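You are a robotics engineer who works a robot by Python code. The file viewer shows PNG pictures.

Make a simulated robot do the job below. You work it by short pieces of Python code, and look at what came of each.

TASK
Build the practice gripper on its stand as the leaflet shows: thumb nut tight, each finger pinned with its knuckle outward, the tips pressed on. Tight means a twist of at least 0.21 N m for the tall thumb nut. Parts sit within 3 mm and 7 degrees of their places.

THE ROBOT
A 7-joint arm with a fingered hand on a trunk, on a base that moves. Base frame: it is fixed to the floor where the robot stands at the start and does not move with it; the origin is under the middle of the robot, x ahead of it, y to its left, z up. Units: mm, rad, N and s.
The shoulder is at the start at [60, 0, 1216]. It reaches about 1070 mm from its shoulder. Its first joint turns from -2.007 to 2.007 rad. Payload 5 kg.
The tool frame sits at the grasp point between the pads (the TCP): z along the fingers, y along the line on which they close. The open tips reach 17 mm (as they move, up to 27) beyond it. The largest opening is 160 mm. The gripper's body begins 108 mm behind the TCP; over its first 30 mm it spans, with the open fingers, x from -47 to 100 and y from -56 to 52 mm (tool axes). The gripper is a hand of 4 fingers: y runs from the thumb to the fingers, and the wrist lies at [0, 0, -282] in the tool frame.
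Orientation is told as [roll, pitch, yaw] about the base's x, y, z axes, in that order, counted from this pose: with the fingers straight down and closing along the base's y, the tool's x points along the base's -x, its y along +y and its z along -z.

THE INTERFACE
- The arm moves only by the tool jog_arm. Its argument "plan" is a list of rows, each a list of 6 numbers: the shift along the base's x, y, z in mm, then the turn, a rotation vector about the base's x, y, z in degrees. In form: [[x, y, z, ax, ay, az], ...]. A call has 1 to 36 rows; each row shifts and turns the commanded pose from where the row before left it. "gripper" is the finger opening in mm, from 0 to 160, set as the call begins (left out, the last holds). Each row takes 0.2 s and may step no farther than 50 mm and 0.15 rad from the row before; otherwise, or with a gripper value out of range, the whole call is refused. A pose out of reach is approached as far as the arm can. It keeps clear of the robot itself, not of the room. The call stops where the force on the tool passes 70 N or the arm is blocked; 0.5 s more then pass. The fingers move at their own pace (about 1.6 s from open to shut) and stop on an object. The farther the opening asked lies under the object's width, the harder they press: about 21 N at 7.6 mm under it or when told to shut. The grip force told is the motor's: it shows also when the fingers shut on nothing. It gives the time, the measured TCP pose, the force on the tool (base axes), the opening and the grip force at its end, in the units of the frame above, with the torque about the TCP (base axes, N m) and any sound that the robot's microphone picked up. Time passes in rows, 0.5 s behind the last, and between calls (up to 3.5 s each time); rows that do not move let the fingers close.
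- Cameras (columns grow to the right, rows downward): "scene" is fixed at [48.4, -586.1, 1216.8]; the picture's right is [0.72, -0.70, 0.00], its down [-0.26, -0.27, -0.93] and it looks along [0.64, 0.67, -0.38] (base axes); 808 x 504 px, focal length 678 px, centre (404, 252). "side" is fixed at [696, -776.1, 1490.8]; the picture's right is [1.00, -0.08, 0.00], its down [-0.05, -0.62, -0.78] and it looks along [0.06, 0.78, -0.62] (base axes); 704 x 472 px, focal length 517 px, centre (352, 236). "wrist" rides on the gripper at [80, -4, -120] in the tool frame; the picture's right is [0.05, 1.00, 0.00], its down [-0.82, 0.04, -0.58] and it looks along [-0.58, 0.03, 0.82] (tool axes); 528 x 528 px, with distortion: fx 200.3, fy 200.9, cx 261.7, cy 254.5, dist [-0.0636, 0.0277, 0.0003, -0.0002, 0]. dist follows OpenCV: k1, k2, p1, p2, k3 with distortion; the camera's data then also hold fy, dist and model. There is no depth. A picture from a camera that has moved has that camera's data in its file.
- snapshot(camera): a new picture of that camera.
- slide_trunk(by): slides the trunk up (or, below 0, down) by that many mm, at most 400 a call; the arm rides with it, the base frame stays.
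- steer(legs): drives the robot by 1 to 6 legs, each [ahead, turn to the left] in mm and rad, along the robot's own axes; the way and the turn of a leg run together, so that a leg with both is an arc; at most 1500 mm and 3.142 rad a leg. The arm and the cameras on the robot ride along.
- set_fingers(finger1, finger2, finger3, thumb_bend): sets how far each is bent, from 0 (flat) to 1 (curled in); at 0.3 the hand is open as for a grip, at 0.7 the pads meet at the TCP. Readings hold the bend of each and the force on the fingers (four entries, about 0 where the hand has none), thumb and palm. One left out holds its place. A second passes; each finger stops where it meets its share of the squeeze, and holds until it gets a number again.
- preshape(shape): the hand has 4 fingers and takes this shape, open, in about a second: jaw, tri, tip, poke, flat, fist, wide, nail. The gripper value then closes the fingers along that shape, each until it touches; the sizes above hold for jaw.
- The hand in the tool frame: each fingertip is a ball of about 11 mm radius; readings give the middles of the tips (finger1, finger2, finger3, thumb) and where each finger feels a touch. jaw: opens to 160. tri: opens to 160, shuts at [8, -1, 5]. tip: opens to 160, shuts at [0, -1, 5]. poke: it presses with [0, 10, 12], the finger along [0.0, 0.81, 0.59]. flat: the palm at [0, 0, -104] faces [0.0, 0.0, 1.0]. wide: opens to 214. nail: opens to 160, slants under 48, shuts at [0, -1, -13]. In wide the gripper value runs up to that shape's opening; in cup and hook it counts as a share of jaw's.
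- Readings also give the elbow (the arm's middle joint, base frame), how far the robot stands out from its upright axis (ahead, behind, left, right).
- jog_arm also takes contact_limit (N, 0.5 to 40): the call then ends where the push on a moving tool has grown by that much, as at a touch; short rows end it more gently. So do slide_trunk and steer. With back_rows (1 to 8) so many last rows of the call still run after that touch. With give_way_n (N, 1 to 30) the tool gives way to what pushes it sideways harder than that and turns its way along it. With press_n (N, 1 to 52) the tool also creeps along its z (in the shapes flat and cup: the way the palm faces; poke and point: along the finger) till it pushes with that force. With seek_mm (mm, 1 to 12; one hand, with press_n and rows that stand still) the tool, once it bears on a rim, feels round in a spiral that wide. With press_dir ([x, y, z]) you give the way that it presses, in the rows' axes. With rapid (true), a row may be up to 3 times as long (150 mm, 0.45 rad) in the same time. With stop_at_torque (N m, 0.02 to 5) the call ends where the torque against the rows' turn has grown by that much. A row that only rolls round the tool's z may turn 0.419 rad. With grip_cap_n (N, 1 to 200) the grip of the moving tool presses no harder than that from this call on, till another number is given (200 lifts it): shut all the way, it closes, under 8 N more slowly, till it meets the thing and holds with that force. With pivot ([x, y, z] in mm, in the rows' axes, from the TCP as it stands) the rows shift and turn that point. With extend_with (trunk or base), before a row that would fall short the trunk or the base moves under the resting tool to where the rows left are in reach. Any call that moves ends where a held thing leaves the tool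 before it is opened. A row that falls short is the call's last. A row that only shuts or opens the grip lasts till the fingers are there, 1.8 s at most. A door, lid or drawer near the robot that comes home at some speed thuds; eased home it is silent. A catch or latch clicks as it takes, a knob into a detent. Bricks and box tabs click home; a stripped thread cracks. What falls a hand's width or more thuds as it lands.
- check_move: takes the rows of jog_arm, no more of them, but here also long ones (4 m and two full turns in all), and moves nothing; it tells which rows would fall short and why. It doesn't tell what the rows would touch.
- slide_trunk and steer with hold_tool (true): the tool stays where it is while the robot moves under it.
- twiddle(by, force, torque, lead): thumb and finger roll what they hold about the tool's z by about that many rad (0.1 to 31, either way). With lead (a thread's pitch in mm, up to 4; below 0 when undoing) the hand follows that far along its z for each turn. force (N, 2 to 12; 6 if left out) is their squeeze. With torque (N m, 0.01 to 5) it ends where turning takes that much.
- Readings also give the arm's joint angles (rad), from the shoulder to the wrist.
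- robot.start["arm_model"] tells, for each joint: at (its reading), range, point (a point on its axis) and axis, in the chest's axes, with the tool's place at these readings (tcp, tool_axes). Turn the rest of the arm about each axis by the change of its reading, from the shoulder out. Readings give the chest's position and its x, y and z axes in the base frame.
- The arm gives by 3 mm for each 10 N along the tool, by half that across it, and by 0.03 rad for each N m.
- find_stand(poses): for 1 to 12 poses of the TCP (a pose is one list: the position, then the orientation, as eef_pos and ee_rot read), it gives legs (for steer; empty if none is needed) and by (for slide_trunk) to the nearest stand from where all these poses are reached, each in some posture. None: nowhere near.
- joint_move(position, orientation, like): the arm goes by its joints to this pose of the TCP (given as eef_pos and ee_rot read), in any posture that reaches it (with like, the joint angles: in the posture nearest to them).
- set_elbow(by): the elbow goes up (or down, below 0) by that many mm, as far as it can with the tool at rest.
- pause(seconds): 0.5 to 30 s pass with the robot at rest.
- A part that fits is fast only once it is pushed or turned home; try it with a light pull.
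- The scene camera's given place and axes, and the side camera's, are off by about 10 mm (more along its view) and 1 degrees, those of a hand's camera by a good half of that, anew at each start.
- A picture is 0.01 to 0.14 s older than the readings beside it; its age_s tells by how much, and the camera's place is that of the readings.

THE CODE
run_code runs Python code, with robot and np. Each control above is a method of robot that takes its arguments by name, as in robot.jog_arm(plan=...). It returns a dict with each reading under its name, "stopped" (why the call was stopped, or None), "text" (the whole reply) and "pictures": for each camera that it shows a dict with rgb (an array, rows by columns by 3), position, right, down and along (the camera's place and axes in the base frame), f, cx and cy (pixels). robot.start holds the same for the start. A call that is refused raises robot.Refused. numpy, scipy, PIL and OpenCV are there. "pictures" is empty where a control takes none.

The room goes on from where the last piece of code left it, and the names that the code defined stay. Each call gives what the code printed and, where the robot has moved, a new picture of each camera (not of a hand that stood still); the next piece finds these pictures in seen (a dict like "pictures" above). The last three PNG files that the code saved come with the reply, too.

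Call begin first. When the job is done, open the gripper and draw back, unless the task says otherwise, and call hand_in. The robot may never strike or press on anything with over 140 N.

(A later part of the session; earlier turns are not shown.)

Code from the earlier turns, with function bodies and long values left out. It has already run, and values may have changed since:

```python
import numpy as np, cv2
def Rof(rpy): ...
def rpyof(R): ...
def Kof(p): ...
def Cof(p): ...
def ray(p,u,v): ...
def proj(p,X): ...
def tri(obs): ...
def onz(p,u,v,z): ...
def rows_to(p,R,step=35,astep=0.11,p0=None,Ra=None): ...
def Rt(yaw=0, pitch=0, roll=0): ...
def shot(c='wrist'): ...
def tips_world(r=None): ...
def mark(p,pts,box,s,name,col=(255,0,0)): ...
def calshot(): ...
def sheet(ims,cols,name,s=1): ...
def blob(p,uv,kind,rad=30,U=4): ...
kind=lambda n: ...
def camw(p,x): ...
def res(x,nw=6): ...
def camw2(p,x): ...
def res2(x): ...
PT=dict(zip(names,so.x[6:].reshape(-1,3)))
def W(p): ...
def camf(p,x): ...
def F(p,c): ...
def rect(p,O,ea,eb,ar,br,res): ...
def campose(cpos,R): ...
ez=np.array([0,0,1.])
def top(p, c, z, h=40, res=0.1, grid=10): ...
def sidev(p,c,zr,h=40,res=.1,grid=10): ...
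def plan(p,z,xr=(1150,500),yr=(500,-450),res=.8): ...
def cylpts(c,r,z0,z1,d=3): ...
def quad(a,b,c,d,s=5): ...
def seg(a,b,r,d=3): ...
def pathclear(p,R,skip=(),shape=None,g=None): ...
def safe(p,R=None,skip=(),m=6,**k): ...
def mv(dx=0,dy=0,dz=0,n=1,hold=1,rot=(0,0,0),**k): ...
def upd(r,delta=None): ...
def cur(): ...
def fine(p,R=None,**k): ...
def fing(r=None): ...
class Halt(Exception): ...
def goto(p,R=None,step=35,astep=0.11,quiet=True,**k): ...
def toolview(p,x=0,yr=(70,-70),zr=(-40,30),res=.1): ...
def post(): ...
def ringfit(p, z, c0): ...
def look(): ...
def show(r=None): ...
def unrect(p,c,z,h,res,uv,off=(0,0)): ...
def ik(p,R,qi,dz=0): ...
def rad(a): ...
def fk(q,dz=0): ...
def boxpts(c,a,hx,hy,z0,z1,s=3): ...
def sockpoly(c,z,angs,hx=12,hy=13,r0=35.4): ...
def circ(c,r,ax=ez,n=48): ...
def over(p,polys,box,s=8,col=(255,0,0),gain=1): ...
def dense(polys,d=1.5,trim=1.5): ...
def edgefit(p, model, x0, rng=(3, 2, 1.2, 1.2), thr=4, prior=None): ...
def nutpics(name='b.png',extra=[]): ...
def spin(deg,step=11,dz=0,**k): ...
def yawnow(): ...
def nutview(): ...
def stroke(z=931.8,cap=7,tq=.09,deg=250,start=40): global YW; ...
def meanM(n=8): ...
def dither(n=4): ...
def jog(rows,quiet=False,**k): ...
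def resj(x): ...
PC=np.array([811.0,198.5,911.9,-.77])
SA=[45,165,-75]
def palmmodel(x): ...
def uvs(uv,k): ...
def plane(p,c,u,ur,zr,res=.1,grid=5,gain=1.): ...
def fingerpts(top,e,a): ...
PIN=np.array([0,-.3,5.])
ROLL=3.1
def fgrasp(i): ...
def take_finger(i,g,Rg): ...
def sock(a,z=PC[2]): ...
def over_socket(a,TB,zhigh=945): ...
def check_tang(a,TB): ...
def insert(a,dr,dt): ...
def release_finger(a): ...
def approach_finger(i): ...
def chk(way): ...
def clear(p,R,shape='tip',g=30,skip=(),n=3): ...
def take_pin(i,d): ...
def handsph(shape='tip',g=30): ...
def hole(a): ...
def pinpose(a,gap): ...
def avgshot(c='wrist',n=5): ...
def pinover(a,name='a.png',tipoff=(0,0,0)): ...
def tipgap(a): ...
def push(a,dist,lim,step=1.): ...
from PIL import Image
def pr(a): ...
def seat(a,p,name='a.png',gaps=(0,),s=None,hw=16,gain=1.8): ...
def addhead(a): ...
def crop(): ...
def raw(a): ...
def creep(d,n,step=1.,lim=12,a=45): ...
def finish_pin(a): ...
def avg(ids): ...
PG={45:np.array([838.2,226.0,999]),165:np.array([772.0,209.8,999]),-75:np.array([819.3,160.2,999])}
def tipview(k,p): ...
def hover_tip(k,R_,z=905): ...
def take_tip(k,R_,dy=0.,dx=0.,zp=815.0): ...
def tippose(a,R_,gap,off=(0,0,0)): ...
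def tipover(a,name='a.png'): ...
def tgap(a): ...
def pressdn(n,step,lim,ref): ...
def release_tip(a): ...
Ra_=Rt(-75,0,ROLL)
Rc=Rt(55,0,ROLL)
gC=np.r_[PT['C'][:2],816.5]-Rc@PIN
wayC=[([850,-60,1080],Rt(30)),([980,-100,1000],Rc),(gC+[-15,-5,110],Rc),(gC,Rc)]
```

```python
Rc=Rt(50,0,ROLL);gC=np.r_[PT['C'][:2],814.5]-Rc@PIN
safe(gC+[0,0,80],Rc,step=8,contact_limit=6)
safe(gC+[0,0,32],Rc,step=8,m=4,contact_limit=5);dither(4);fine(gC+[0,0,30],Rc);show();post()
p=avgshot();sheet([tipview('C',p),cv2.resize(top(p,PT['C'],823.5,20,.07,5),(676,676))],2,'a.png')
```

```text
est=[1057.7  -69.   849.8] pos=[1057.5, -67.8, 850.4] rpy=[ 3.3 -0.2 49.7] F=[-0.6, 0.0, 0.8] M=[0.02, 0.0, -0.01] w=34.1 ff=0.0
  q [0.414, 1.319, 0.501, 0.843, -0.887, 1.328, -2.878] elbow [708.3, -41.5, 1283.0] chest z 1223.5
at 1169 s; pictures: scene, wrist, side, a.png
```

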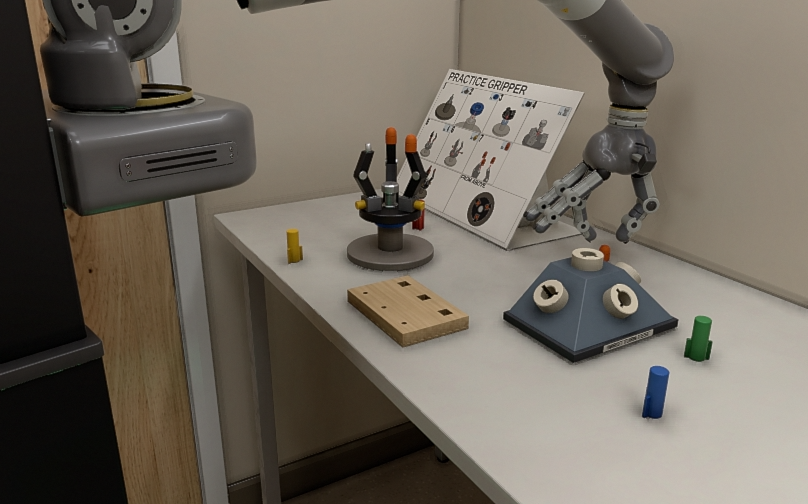

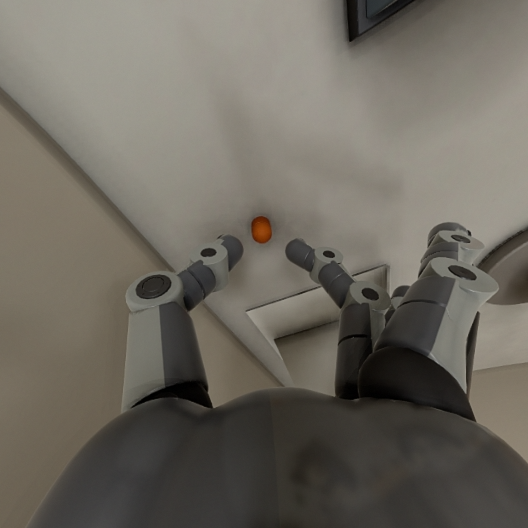

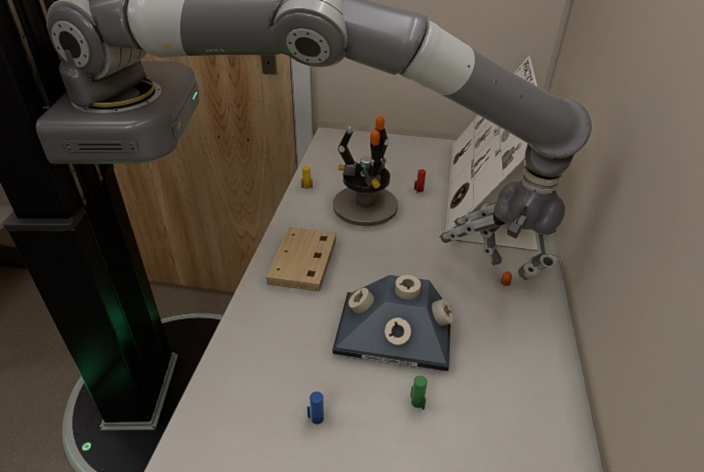

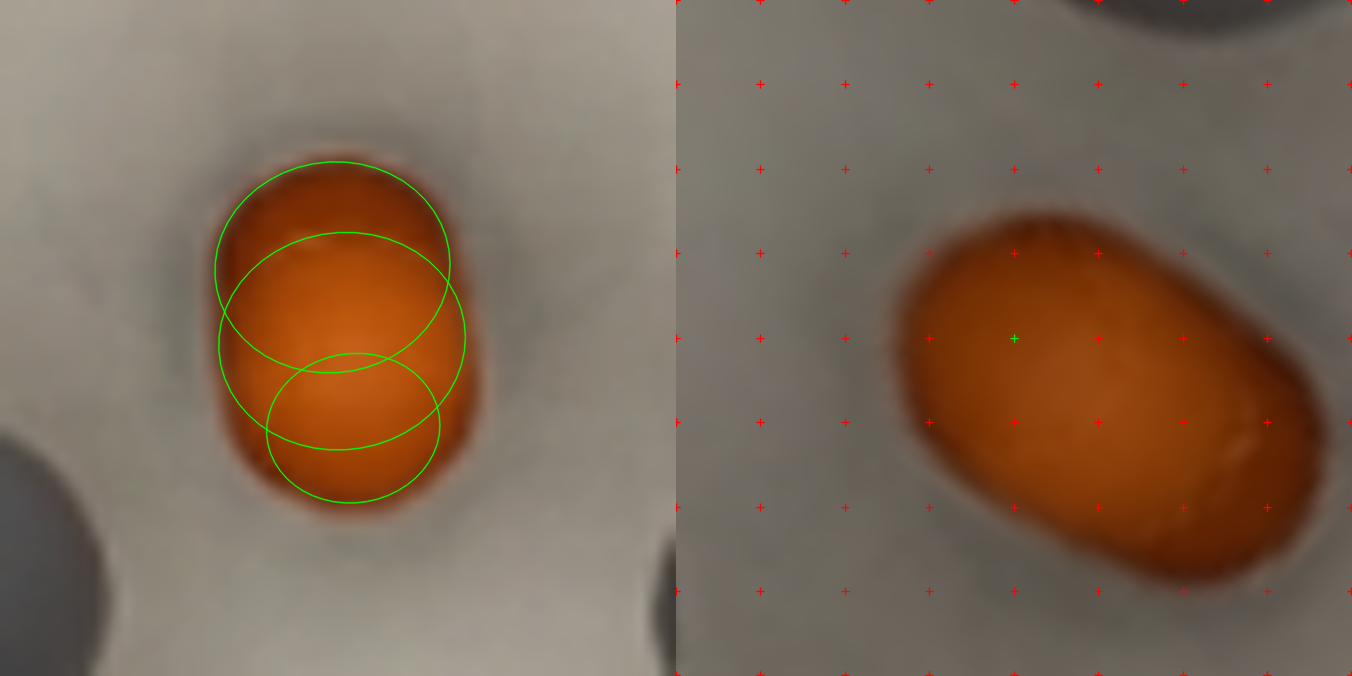

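```python
take_tip('C',Rc,dy=.4,dx=.4,zp=816.5)
```

```text
est=[1057.5  -69.8  821.6] pos=[1058.2, -70.4, 821.8] rpy=[ 3.2  0.1 49.8] F=[0.5, 0.1, -0.2] M=[-0.02, -0.01, -0.01] w=34.1 ff=0.0
   tips [[30.0, 123.5, -14.3], [0.0, 27.0, 5.8], [-30.4, 124.8, -14.9], [0.5, -29.1, 4.1]] ff [0.0, 0.0, 0.0, 0.0, 0.0, 0.0] touch None
est=[1057.5  -69.8  821.6] pos=[1058.2, -70.4, 822.0] rpy=[ 3.2  0.1 49.8] F=[-0.14, 0.01, -0.08] M=[-0.01, 0.0, 0.0] w=15.8 ff=11.8
   tips [[29.7, 94.9, 4.3], [0.1, 17.0, 5.9], [-30.7, 107.7, -2.7], [0.0, -19.3, 3.4]] ff [0.0, 10.0, 0.0, 0.0, 9.9, 0.0] touch [None, [-0.8, 9.2, 6.0], None, [1.3, -9.2, 4.6]]
pinch z [1057.5  -69.8  816.6]
est=[1057.7  -70.   841.6] pos=[1058.1, -70.5, 841.6] rpy=[ 2.9  0.  50. ] F=[-0.2, 0.0, 0.0] M=[0.0, 0.0, -0.01] w=15.8 ff=12.1
   tips [[29.7, 94.9, 4.3], [0.1, 17.0, 5.9], [-30.7, 107.7, -2.7], [0.0, -19.3, 3.4]] ff [0.1, 9.9, 0.0, 0.0, 9.9, 0.0] touch [None, [-1.1, 8.8, 6.2], None, [0.6, -8.1, 5.4]]
[1057.77  -70.16  856.64]
at 1179 s; pictures: scene, wrist, side, a.png, b.png
```

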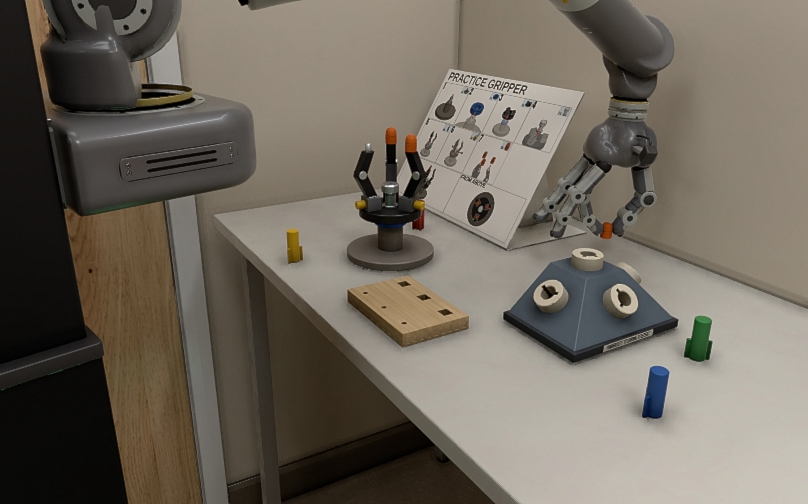

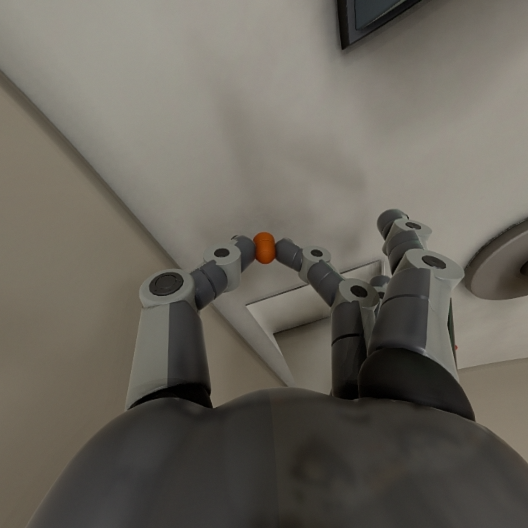

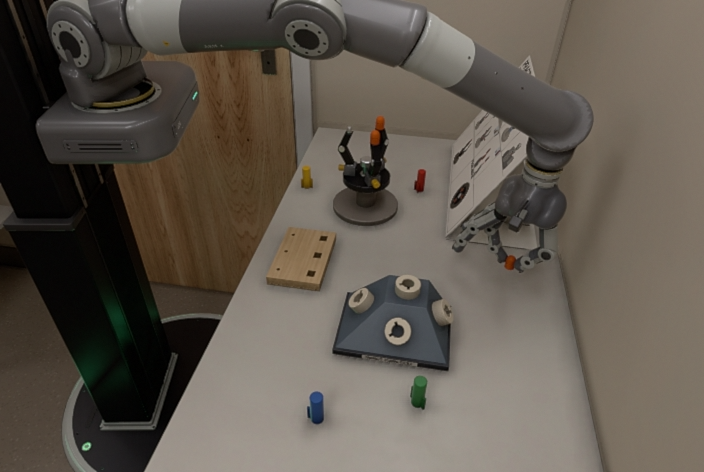

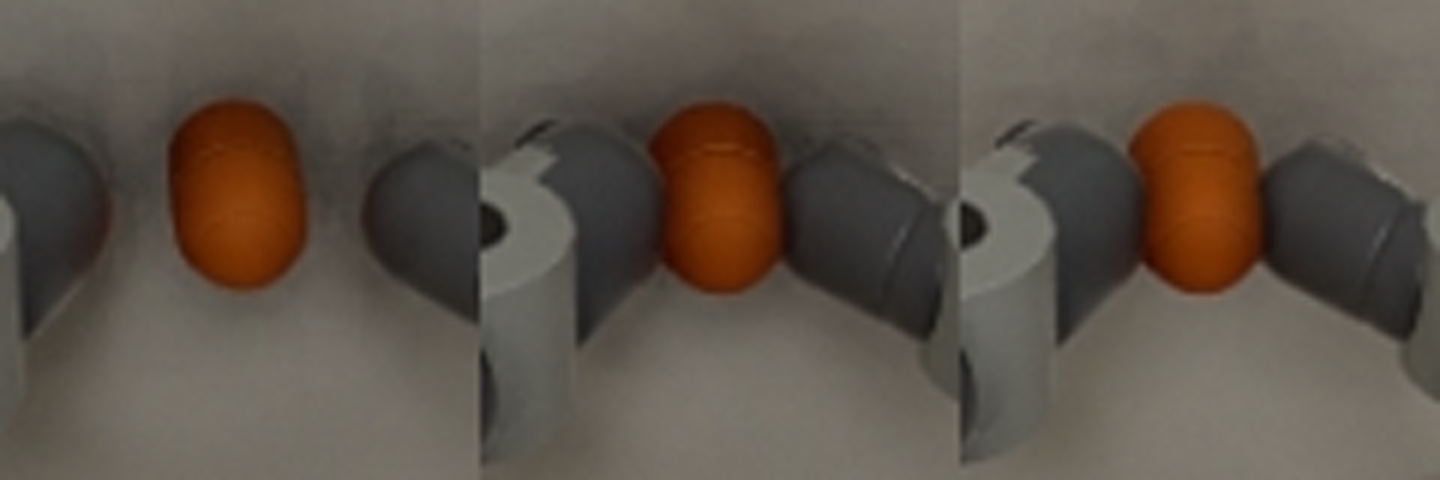

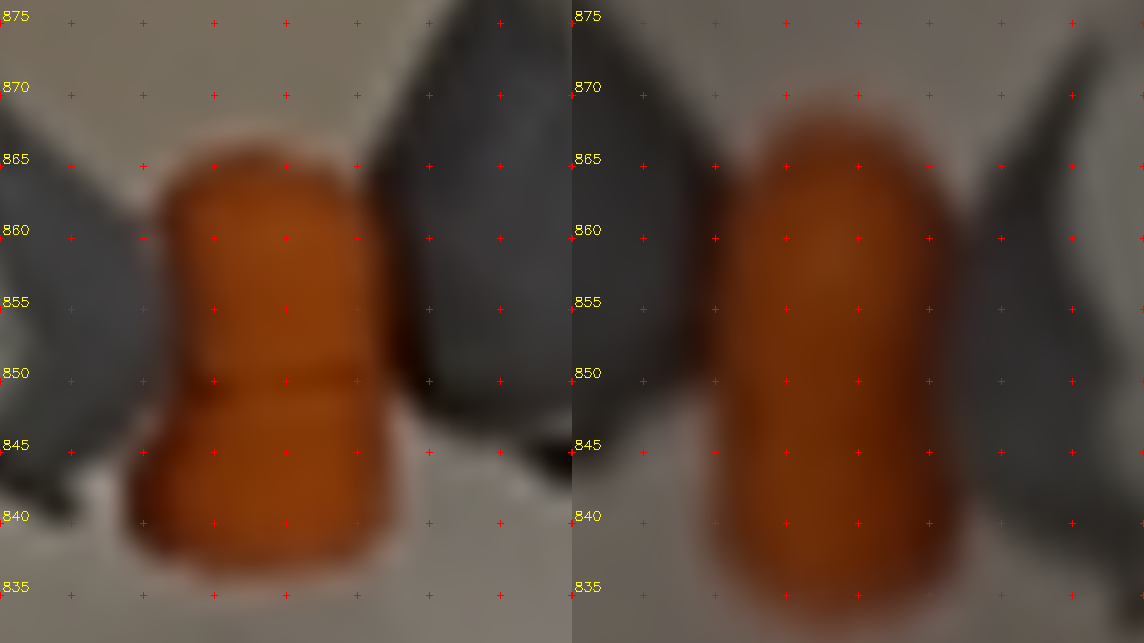

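```python
R3=Rt(10,0,ROLL)
for yaw in (-10,10,30): print(yaw,clear(tippose(165,Rt(yaw,0,ROLL),-14),Rt(yaw,0,ROLL),g=34,skip=('F165',)))
way=[(gC+[-15,-5,110],Rc),([980,-100,1000],Rc),([830,-20,1070],Rt(20,0,ROLL)),([740,130,1075],R3),(tippose(165,R3,44),R3),(tippose(165,R3,-14),R3)]
print(chk(way)[:150])
for p_,R_ in way[:-1]: safe(p_,R_,step=14,astep=.07)
safe(tippose(165,R3,14),R3,step=6,m=1);dither(4);fine(tippose(165,R3,12),R3);show();fing();post()
tipover(165)
```

```text
-10 [(32.9, 'T-75', (0, -41, -12)), (34.8, 'F-75', (0, -29, 4)), (42.5, 'F45', (0, 27, 6))]
10 [(18.1, 'T-75', (0, -44, -16)), (25.7, 'F-75', (0, -29, 4)), (46.5, 'F45', (0, 0, 10))]
30 [(5.8, 'T-75', (0, -48, -22)), (17.7, 'F-75', (0, -39, -9)), (44.7, 'T45', (0, -29, 4))]
every row is in reach
fingertips at the last pose, as now bent (base frame): [[726.0, 298.0, 1008.0], [769.0, 227.0, 1002.0], [783.0, 321.0, 1015.0], 
est=[ 771.9  210.  1032.8] pos=[771.8, 210.3, 1032.6] rpy=[ 3.   0.2 10.3] F=[0.6, -0.3, -1.0] M=[0.0, 0.01, 0.0] w=15.7 ff=12.1
   tips [[29.7, 94.9, 4.3], [0.1, 17.0, 5.9], [-30.7, 107.7, -2.7], [0.0, -19.3, 3.4]] ff [0.1, 9.8, 0.1, 0.0, 9.9, 0.1] touch [None, [-0.7, 9.1, 5.7], None, [1.1, -8.8, 5.1]]
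  q [0.435, 0.349, 0.764, 2.166, -0.504, 0.859, -1.518] elbow [511.5, 62.0, 1578.6] chest z 1222.3
tip bottom - peg top [-0.11  0.08 11.94]
at 1194 s; pictures: scene, wrist, side, a.png, b.png
```

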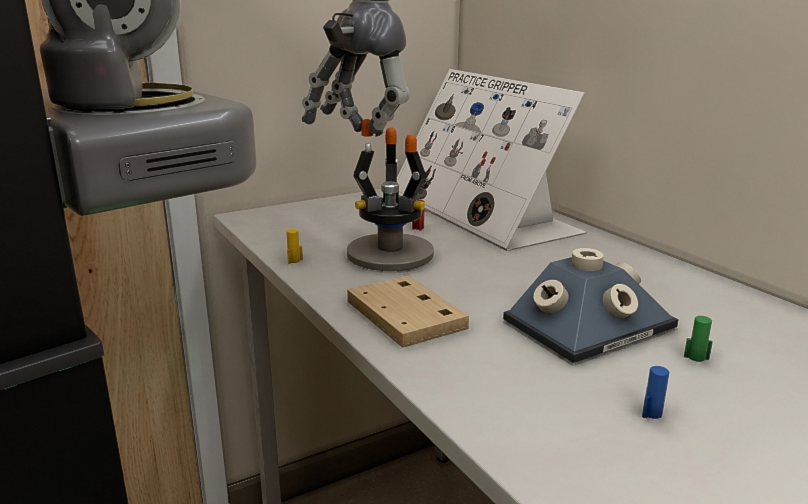

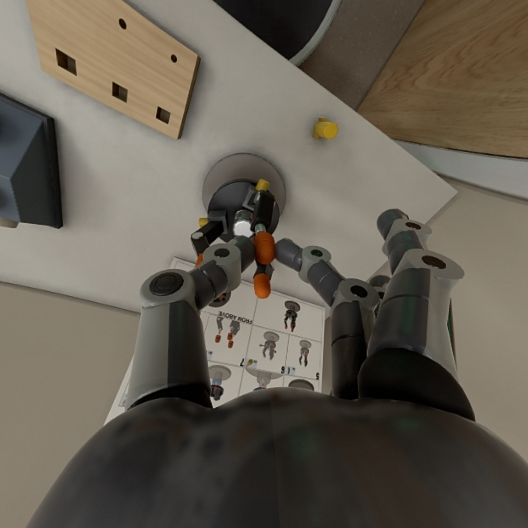

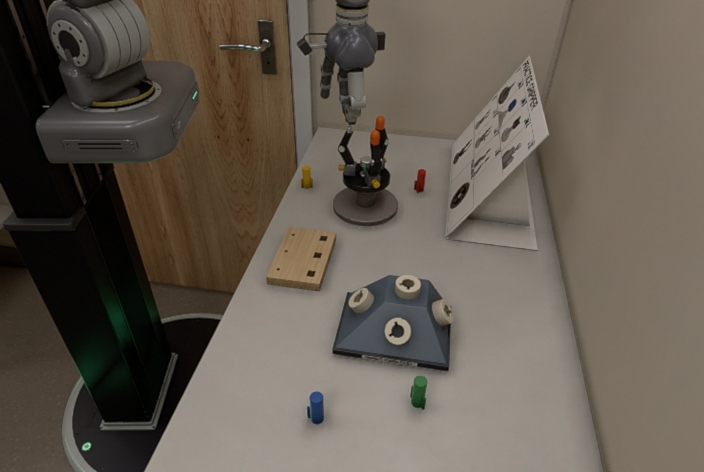

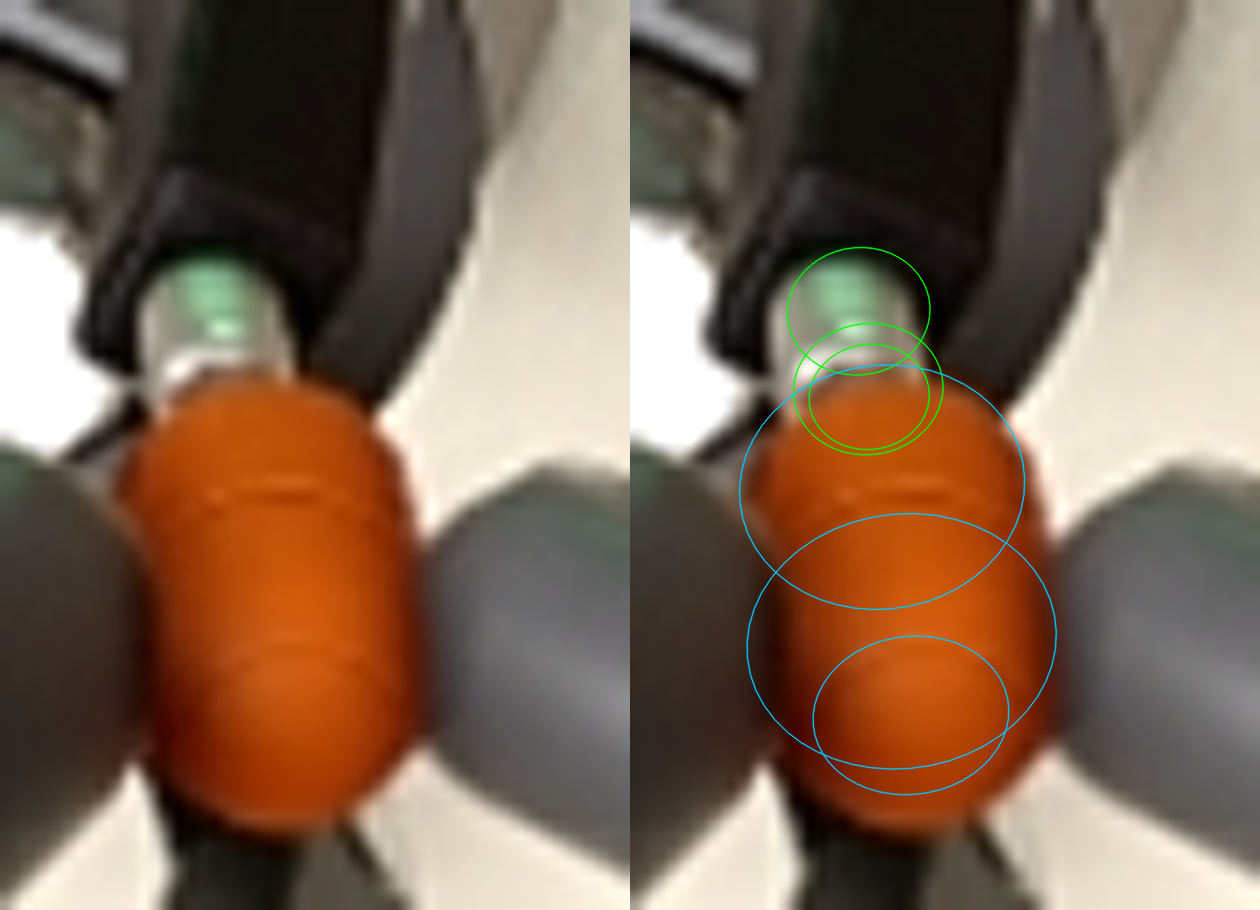

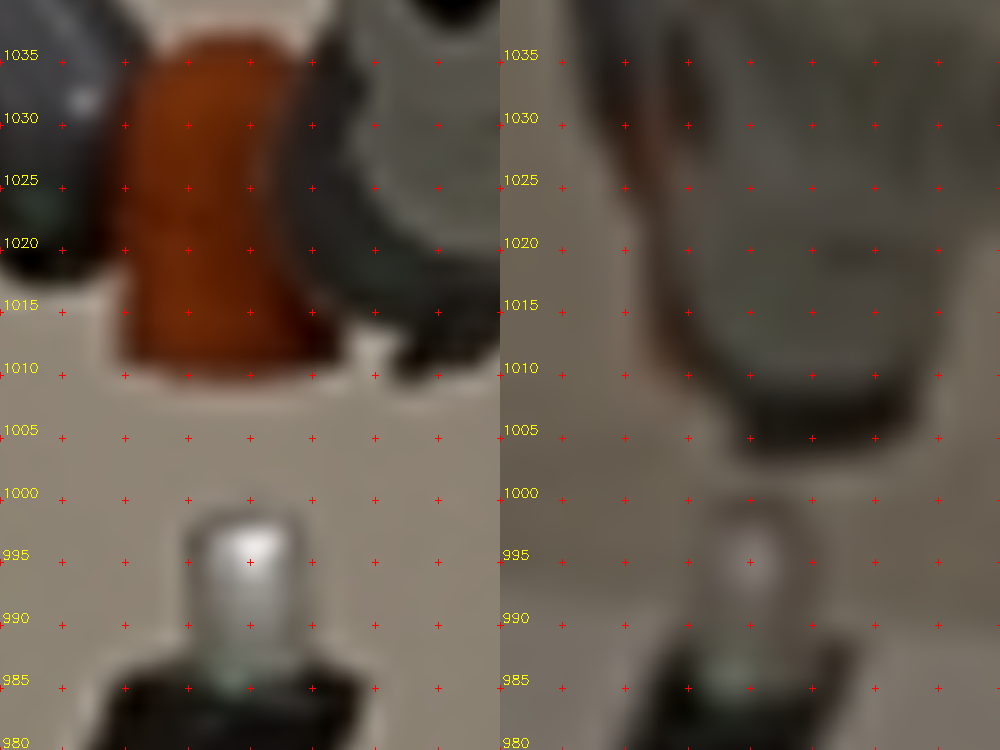

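```python
off=(.4*R3[:,0]-1.5*R3[:,1])*[1,1,0]
fine(tippose(165,R3,4,off),R3);dither(2);fine(tippose(165,R3,3,off),R3);print(tgap(165))
r=mv(dz=-12,n=20,hold=0,contact_limit=3);fing();print(tgap(165))
sheet([sidev(avgshot(k_),PG[165],(975,1030),20,.08,5) for k_ in['scene','side']],2,'b.png')
```

```text
(array([ 0.34, -1.21,  2.86]), array([ 1.3 , -0.55,  2.49]))
STOP: stopped in row 16: the force on the tool changed by as much as was asked; t | est=[ 772.3  208.4 1017.6] pos=[772.3, 208.1, 1017.6] rpy=[ 3.3 -0.3  9.7] F=[0.6, 0.1, -1.3] M=[-0.03, 0.03, 0.0] w=15.4 ff=12.1
   tips [[29.7, 94.9, 4.3], [0.1, 17.0, 5.9], [-30.7, 107.7, -2.7], [0.0, -19.3, 3.4]] ff [0.0, 9.7, 0.0, 0.0, 9.8, 0.0] touch [None, [-1.4, 9.6, 5.4], None, [1.6, -8.9, 4.7]]
(array([ 0.36, -1.33, -3.21]), array([ 0.4 , -1.65, -3.21]))
at 1200 s; pictures: scene, wrist, side, b.png
```

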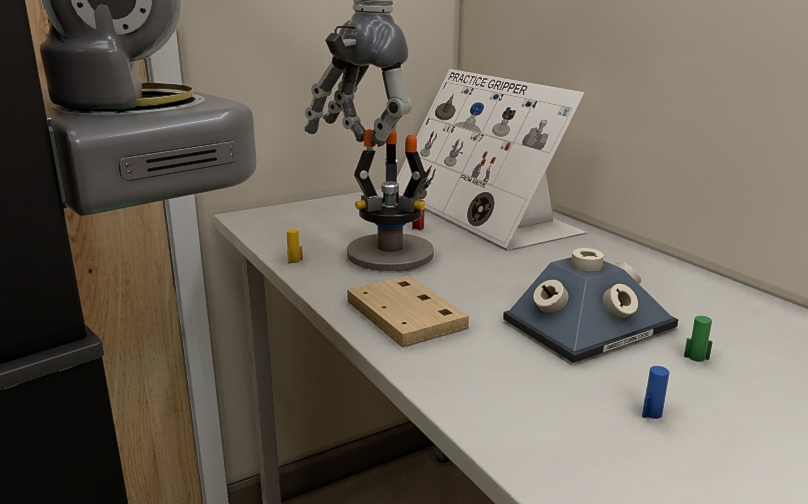

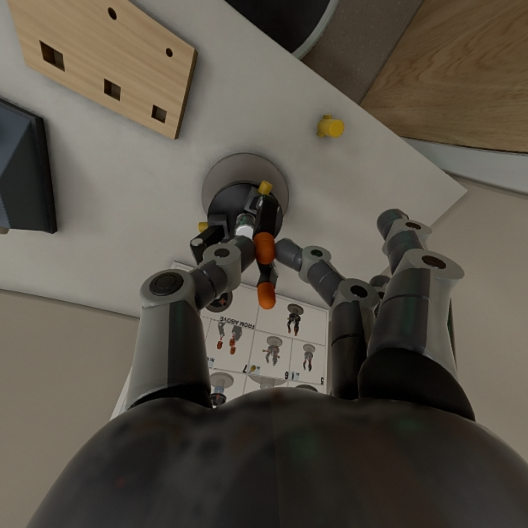

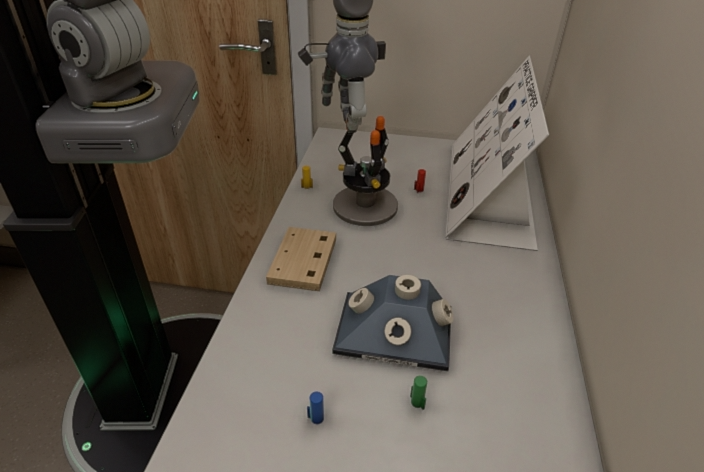

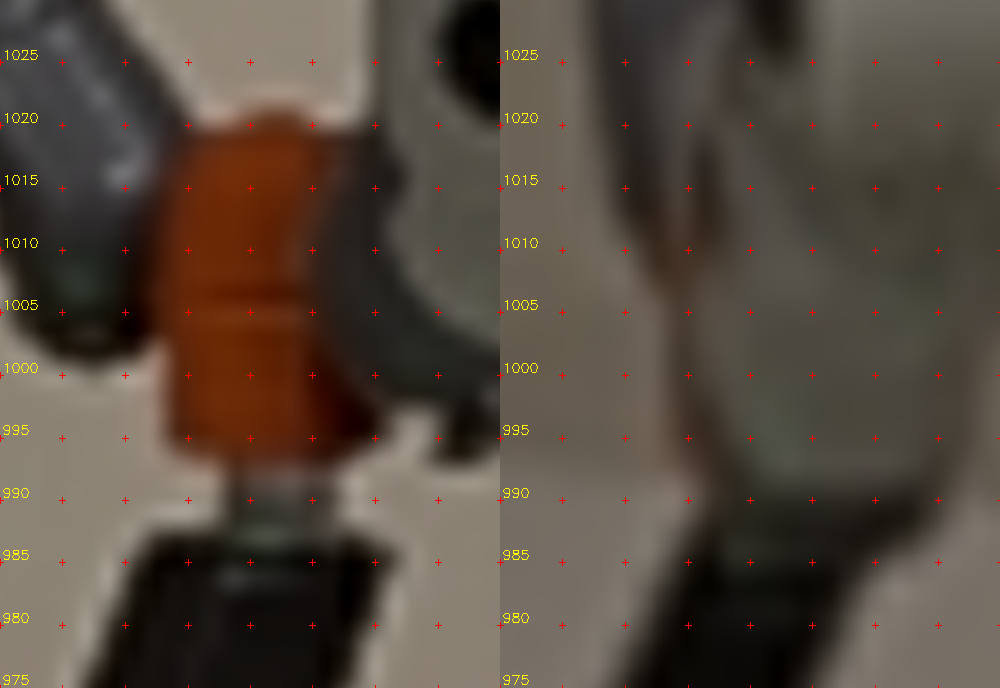

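```python
pressdn(26,.8,13,tippose(165,R3,0))
sheet([sidev(avgshot(k_),PG[165],(975,1030),20,.08,5) for k_ in['scene','side']],2,'b.png');fing()
```

```text
0 [ 2.  -1.1 -4.9] F [-0.4 -0.4  1. ] [] 15.4 [0.1, 17.0, 5.9] [0.0, -19.3, 3.4] 
1 [ 2.  -1.  -5.3] F [0.2 0.1 2.2] [] 15.4 [0.1, 17.0, 5.9] [0.0, -19.3, 3.4] 
2 [ 0.6 -1.4 -5.5] F [0.2 0.2 2.4] [] 15.4 [0.1, 17.0, 5.9] [0.0, -19.3, 3.4] 
3 [ 1.3 -1.7 -5.9] F [ 0.  -0.1  4. ] [] 15.4 [0.1, 17.0, 5.9] [0.0, -19.3, 3.4] 
4 [ 0.9 -2.7 -6.7] F [-0.1  0.2  4.4] [] 15.4 [0.1, 17.0, 5.9] [0.0, -19.3, 3.4] 
5 [ 1.2 -1.6 -6.9] F [ 0.3 -0.1  6.2] [] 15.5 [0.1, 17.0, 5.9] [0.0, -19.3, 3.4] 
6 [ 1.5 -1.7 -7.4] F [ 0.8 -0.2  7.1] [] 15.5 [0.1, 17.0, 5.9] [0.0, -19.3, 3.4] 
7 [ 1.6 -1.7 -7.4] F [0.2 0.1 7.4] [] 15.5 [0.1, 17.0, 5.9] [0.0, -19.3, 3.4] 
8 [ 0.7 -4.2 -8.3] F [ 0.1 -0.1  8. ] [] 15.5 [0.1, 17.0, 5.9] [0.0, -19.3, 3.4] 
9 [ 0.7 -4.2 -8.3] F [ 0.4 -0.7  8. ] [] 15.5 [0.1, 17.0, 5.9] [0.0, -19.3, 3.4] 
10 [ 1.1 -2.  -9.1] F [-0.1 -0.2  6.8] [] 15.9 [-0.3, 16.8, 4.9] [0.0, -19.3, 3.4] 
11 [  0.4  -1.2 -11.2] F [ 0.1 -0.7  7.4] [] 15.9 [-0.3, 16.8, 4.9] [0.0, -19.3, 3.4] 
   >> ['heard: snap']
12 [  1.5  -1.2 -11.6] F [ 0.3 -0.3  7.1] [] 15.9 [-0.3, 16.8, 4.9] [0.0, -19.3, 3.4] 
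13 [  1.6  -0.7 -12.8] F [ 0.8 -1.   7.8] [] 15.9 [-0.3, 16.8, 4.9] [0.0, -19.3, 3.4] 
14 [  1.6  -0.8 -12.8] F [ 0.1 -0.8  7.6] [] 15.9 [-0.3, 16.8, 4.9] [0.0, -19.3, 3.4] 
15 [  2.1  -0.7 -13.1] F [-0.2 -0.7 11. ] [] 16.1 [-0.3, 16.8, 4.9] [-0.3, -18.0, 3.4] 
16 [  1.6  -1.9 -12.7] F [ 0.4 -1.2 13.3] [] 16.6 [-0.3, 16.8, 4.9] [-0.3, -18.0, 3.4] 
   tips [[29.7, 94.9, 4.3], [-0.3, 16.8, 4.9], [-30.7, 107.7, -2.7], [-0.3, -18.0, 3.4]] ff [0.0, 13.0, 0.0, 0.0, 14.4, 0.1] touch [None, [-0.1, 9.2, 4.9], None, [0.9, -9.0, 3.7]]
at 1212 s; pictures: scene, wrist, side, b.png
```

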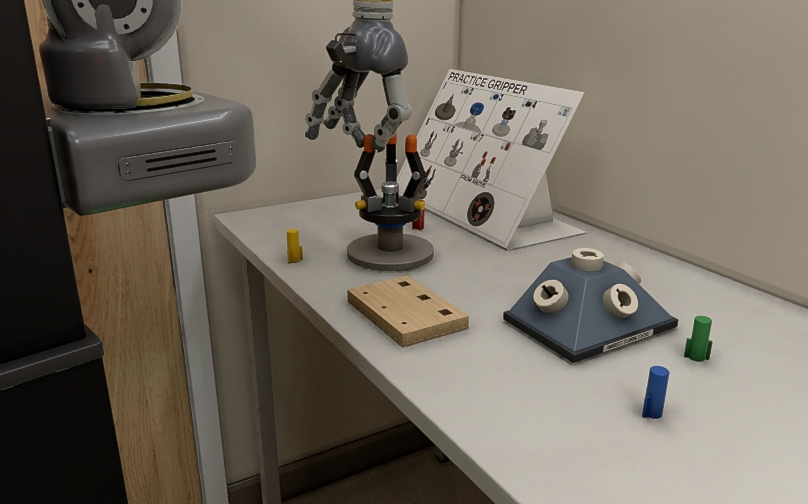

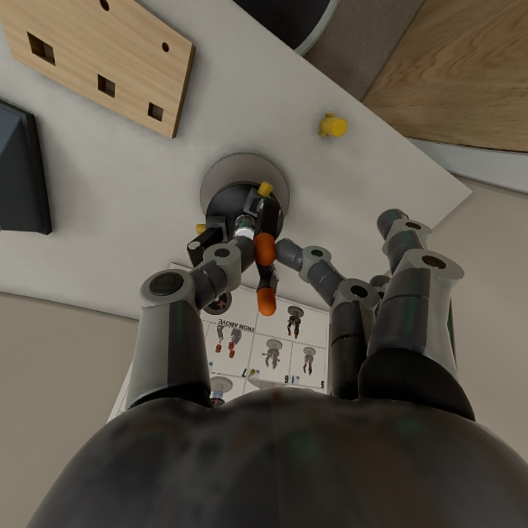

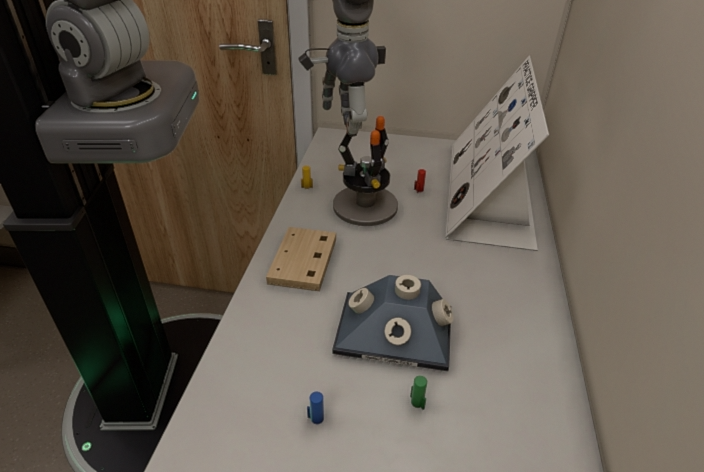

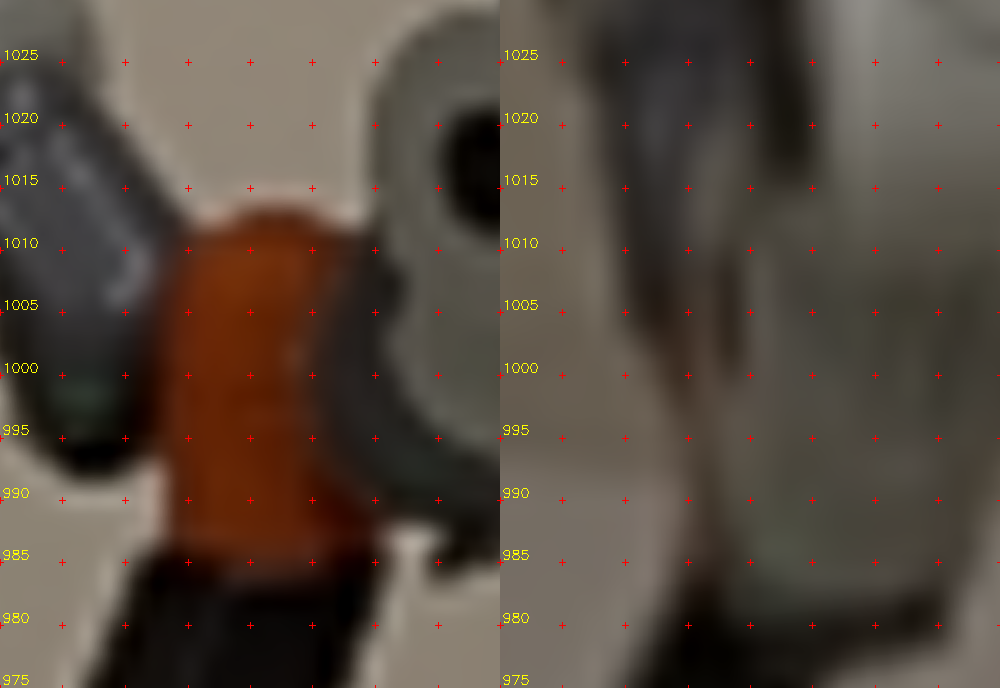

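```python
release_tip(165)
safe([770,200,1075],Rt(0),gripper=70)
V2=[]
for yaw in (20,-40,-100):
    R_=Rt(yaw);p_=np.r_[PC[:2]-10*rad(yaw)[:2],1050]
    safe(p_,R_);dither(4);V2.append(avgshot())
def seatim(a,p,hw=20,s=10):
    u=rad(a+PC[3]);v=rad(a+PC[3]+90);h=hole(a)
    face=np.array([h+sy*13.15*v+sz*12*ez for sy,sz in[(-1,-1),(1,-1),(1,1),(-1,1),(-1,-1)]])
    c=proj(p,np.array([h+7*u]))[0].round().astype(int);box=(c[0]-hw,c[1]-hw,c[0]+hw,c[1]+hw)
    return over(p,[circ(h,7,u),circ(h+14*u,7,u)],box,s,(0,255,0),gain=1.8)
ps=avgshot('scene',8);pd=avgshot('side',8)
sheet([seatim(a,p,14,11) for a in SA for p in V2+[ps,pd]],5,'a.png')
Image.fromarray(ps['rgb'][120:275,335:445]).resize((770,1085),Image.BICUBIC).save('c.png')
```

```text
est=[ 773.1  208.1 1010.1] pos=[772.7, 208.3, 1008.6] rpy=[ 3.3 -0.3  9.8] F=[0.0, 0.0, 5.1] M=[0.0, -0.01, 0.02] w=16.1 ff=11.3
   tips [[29.8, 124.1, -14.7], [-0.7, 27.7, 5.7], [-30.1, 121.5, -13.2], [-1.0, -29.0, 3.5]] ff [0.0, 0.1, 0.0, 0.0, 0.0, 0.0] touch None
est=[ 772.8  209.  1057.2] pos=[772.9, 209.7, 1055.8] rpy=[ 3.3 -0.3  9.6] F=[-0.2, 0.4, -0.7] M=[-0.03, 0.0, 0.01] w=34.6 ff=0.2
at 1232 s; pictures: scene, wrist, side, b.png, a.png, c.png
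```

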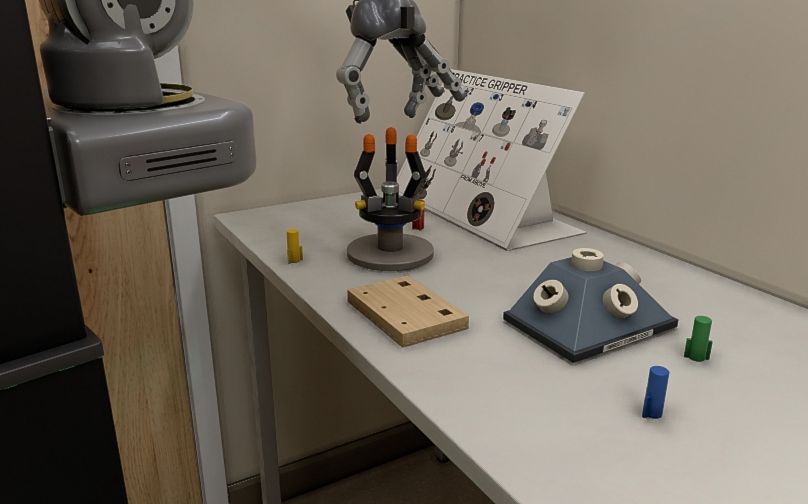

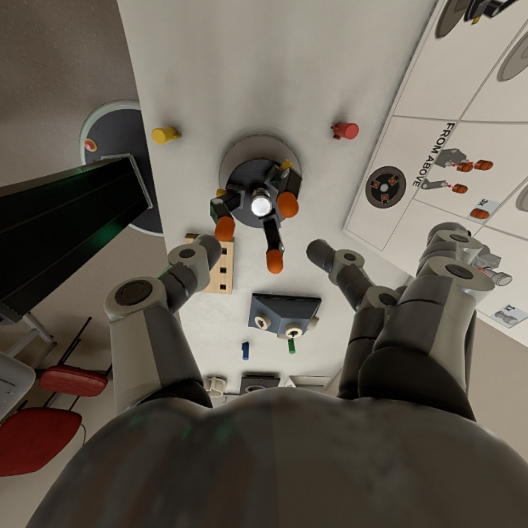

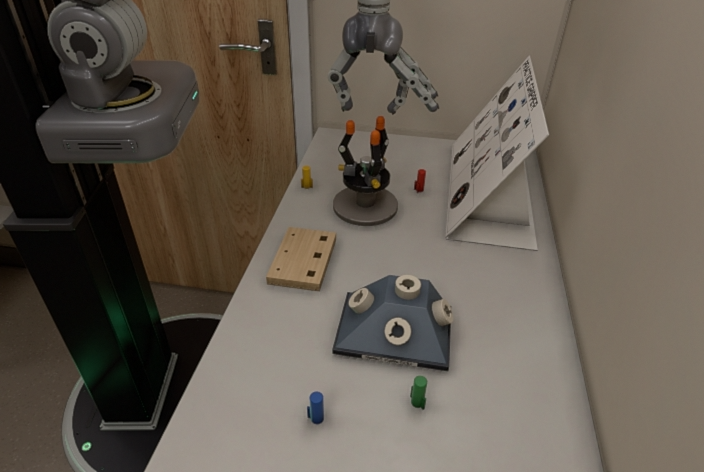

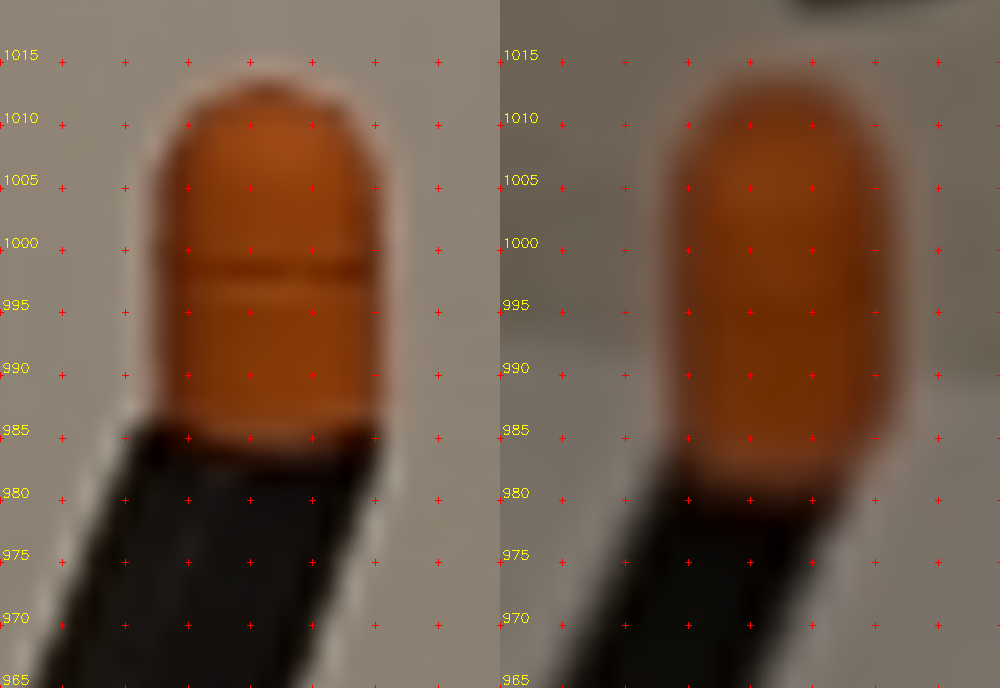

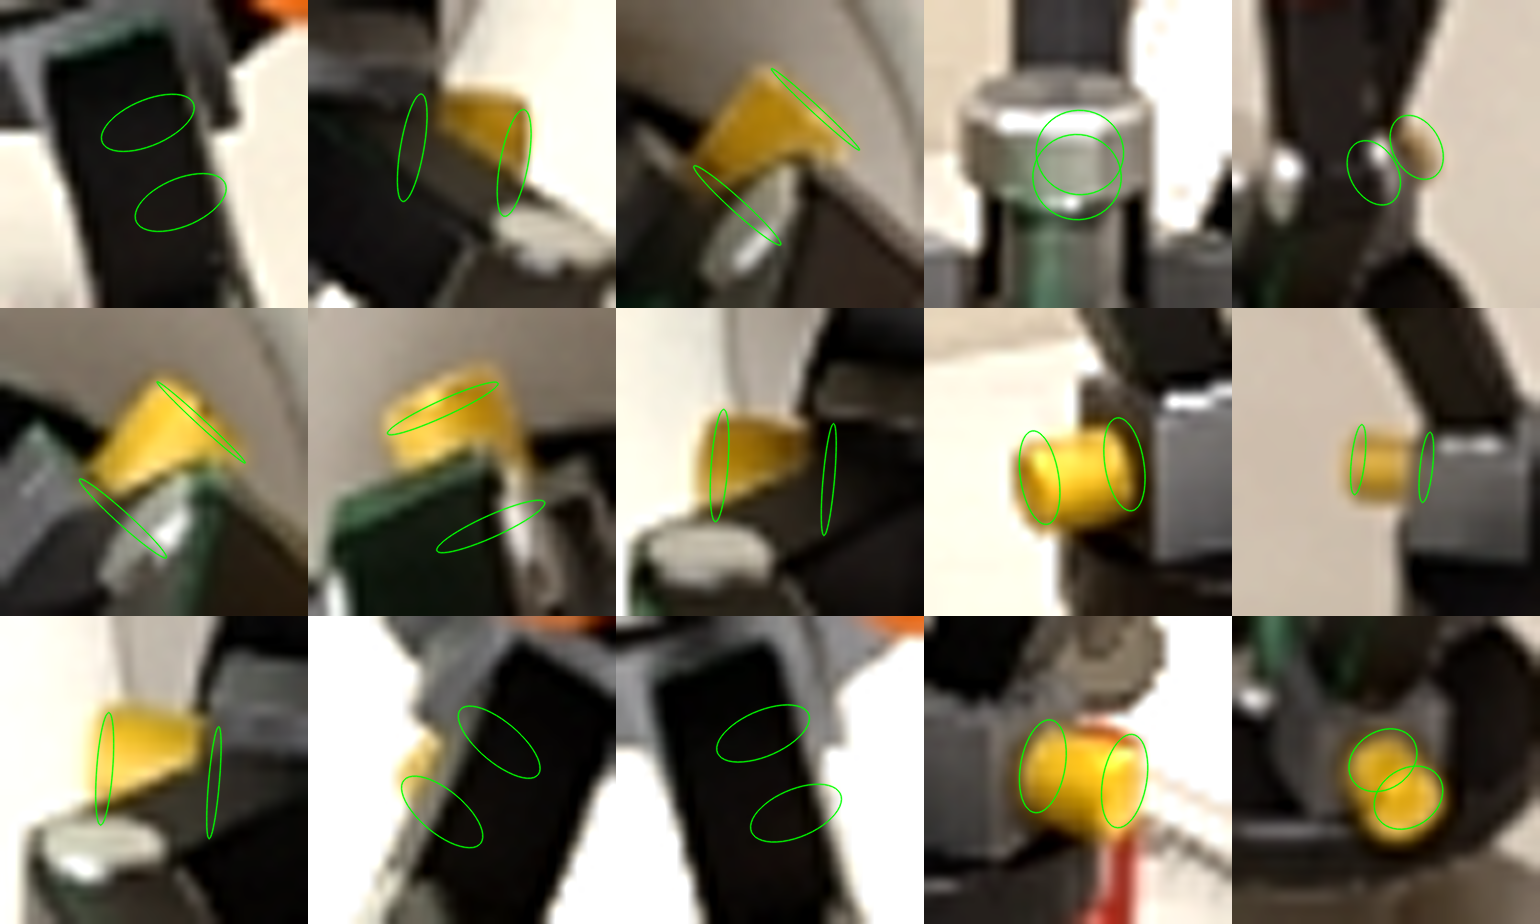

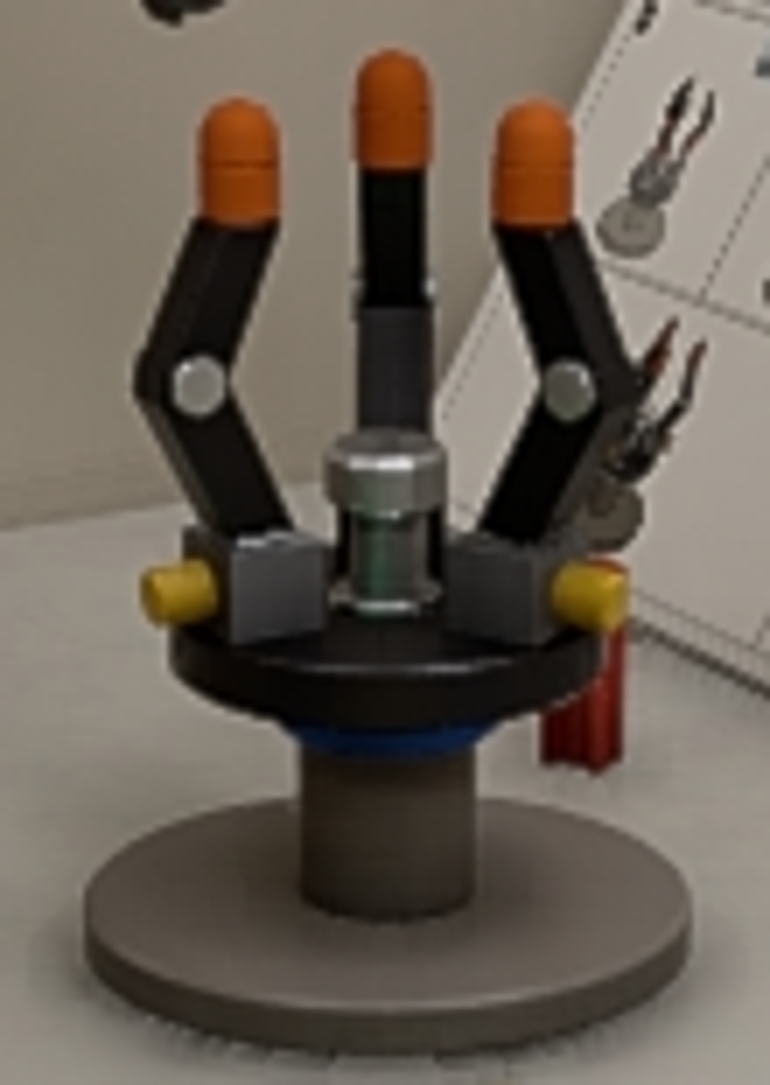

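```python
def seatim2(a,p,hw=20,s=12):
    u=rad(a+PC[3]);v=rad(a+PC[3]+90);h=hole(a)
    face=np.array([h+sy*13.15*v+sz*12*ez for sy,sz in[(-1,-1),(1,-1),(1,1),(-1,1),(-1,-1)]])
    topf=np.array([h+sy*13.15*v+12*ez-d*u for sy,d in[(-1,0),(1,0),(1,24.3),(-1,24.3),(-1,0)]])
    c=proj(p,np.array([h]))[0].round().astype(int);box=(c[0]-hw,c[1]-hw,c[0]+hw,c[1]+hw)
    q=dict(p);q['rgb']=(255*(p['rgb']/255.)**.55).astype(np.uint8)
    print(a,'camera ahead of the face by',((p['position']-h)@u).round(1),'dist',np.linalg.norm(p['position']-h).round())
    return over(q,[],box,s),over(q,[face,topf,circ(h,7,u),circ(h+14*u,7,u)],box,s,(0,255,0))
L=[seatim2(45,V2[2],16,12),seatim2(165,V2[0],16,12),seatim2(165,V2[2],16,12),seatim2(-75,V2[0],16,12)]
sheet([l[0] for l in L]+[l[1] for l in L],4,'a.png')
```

```text
45 camera ahead of the face by 31.6 dist 288.0
165 camera ahead of the face by 29.9 dist 288.0
165 camera ahead of the face by -31.0 dist 298.0
-75 camera ahead of the face by -29.0 dist 298.0
at 1232 s; pictures: a.png
```

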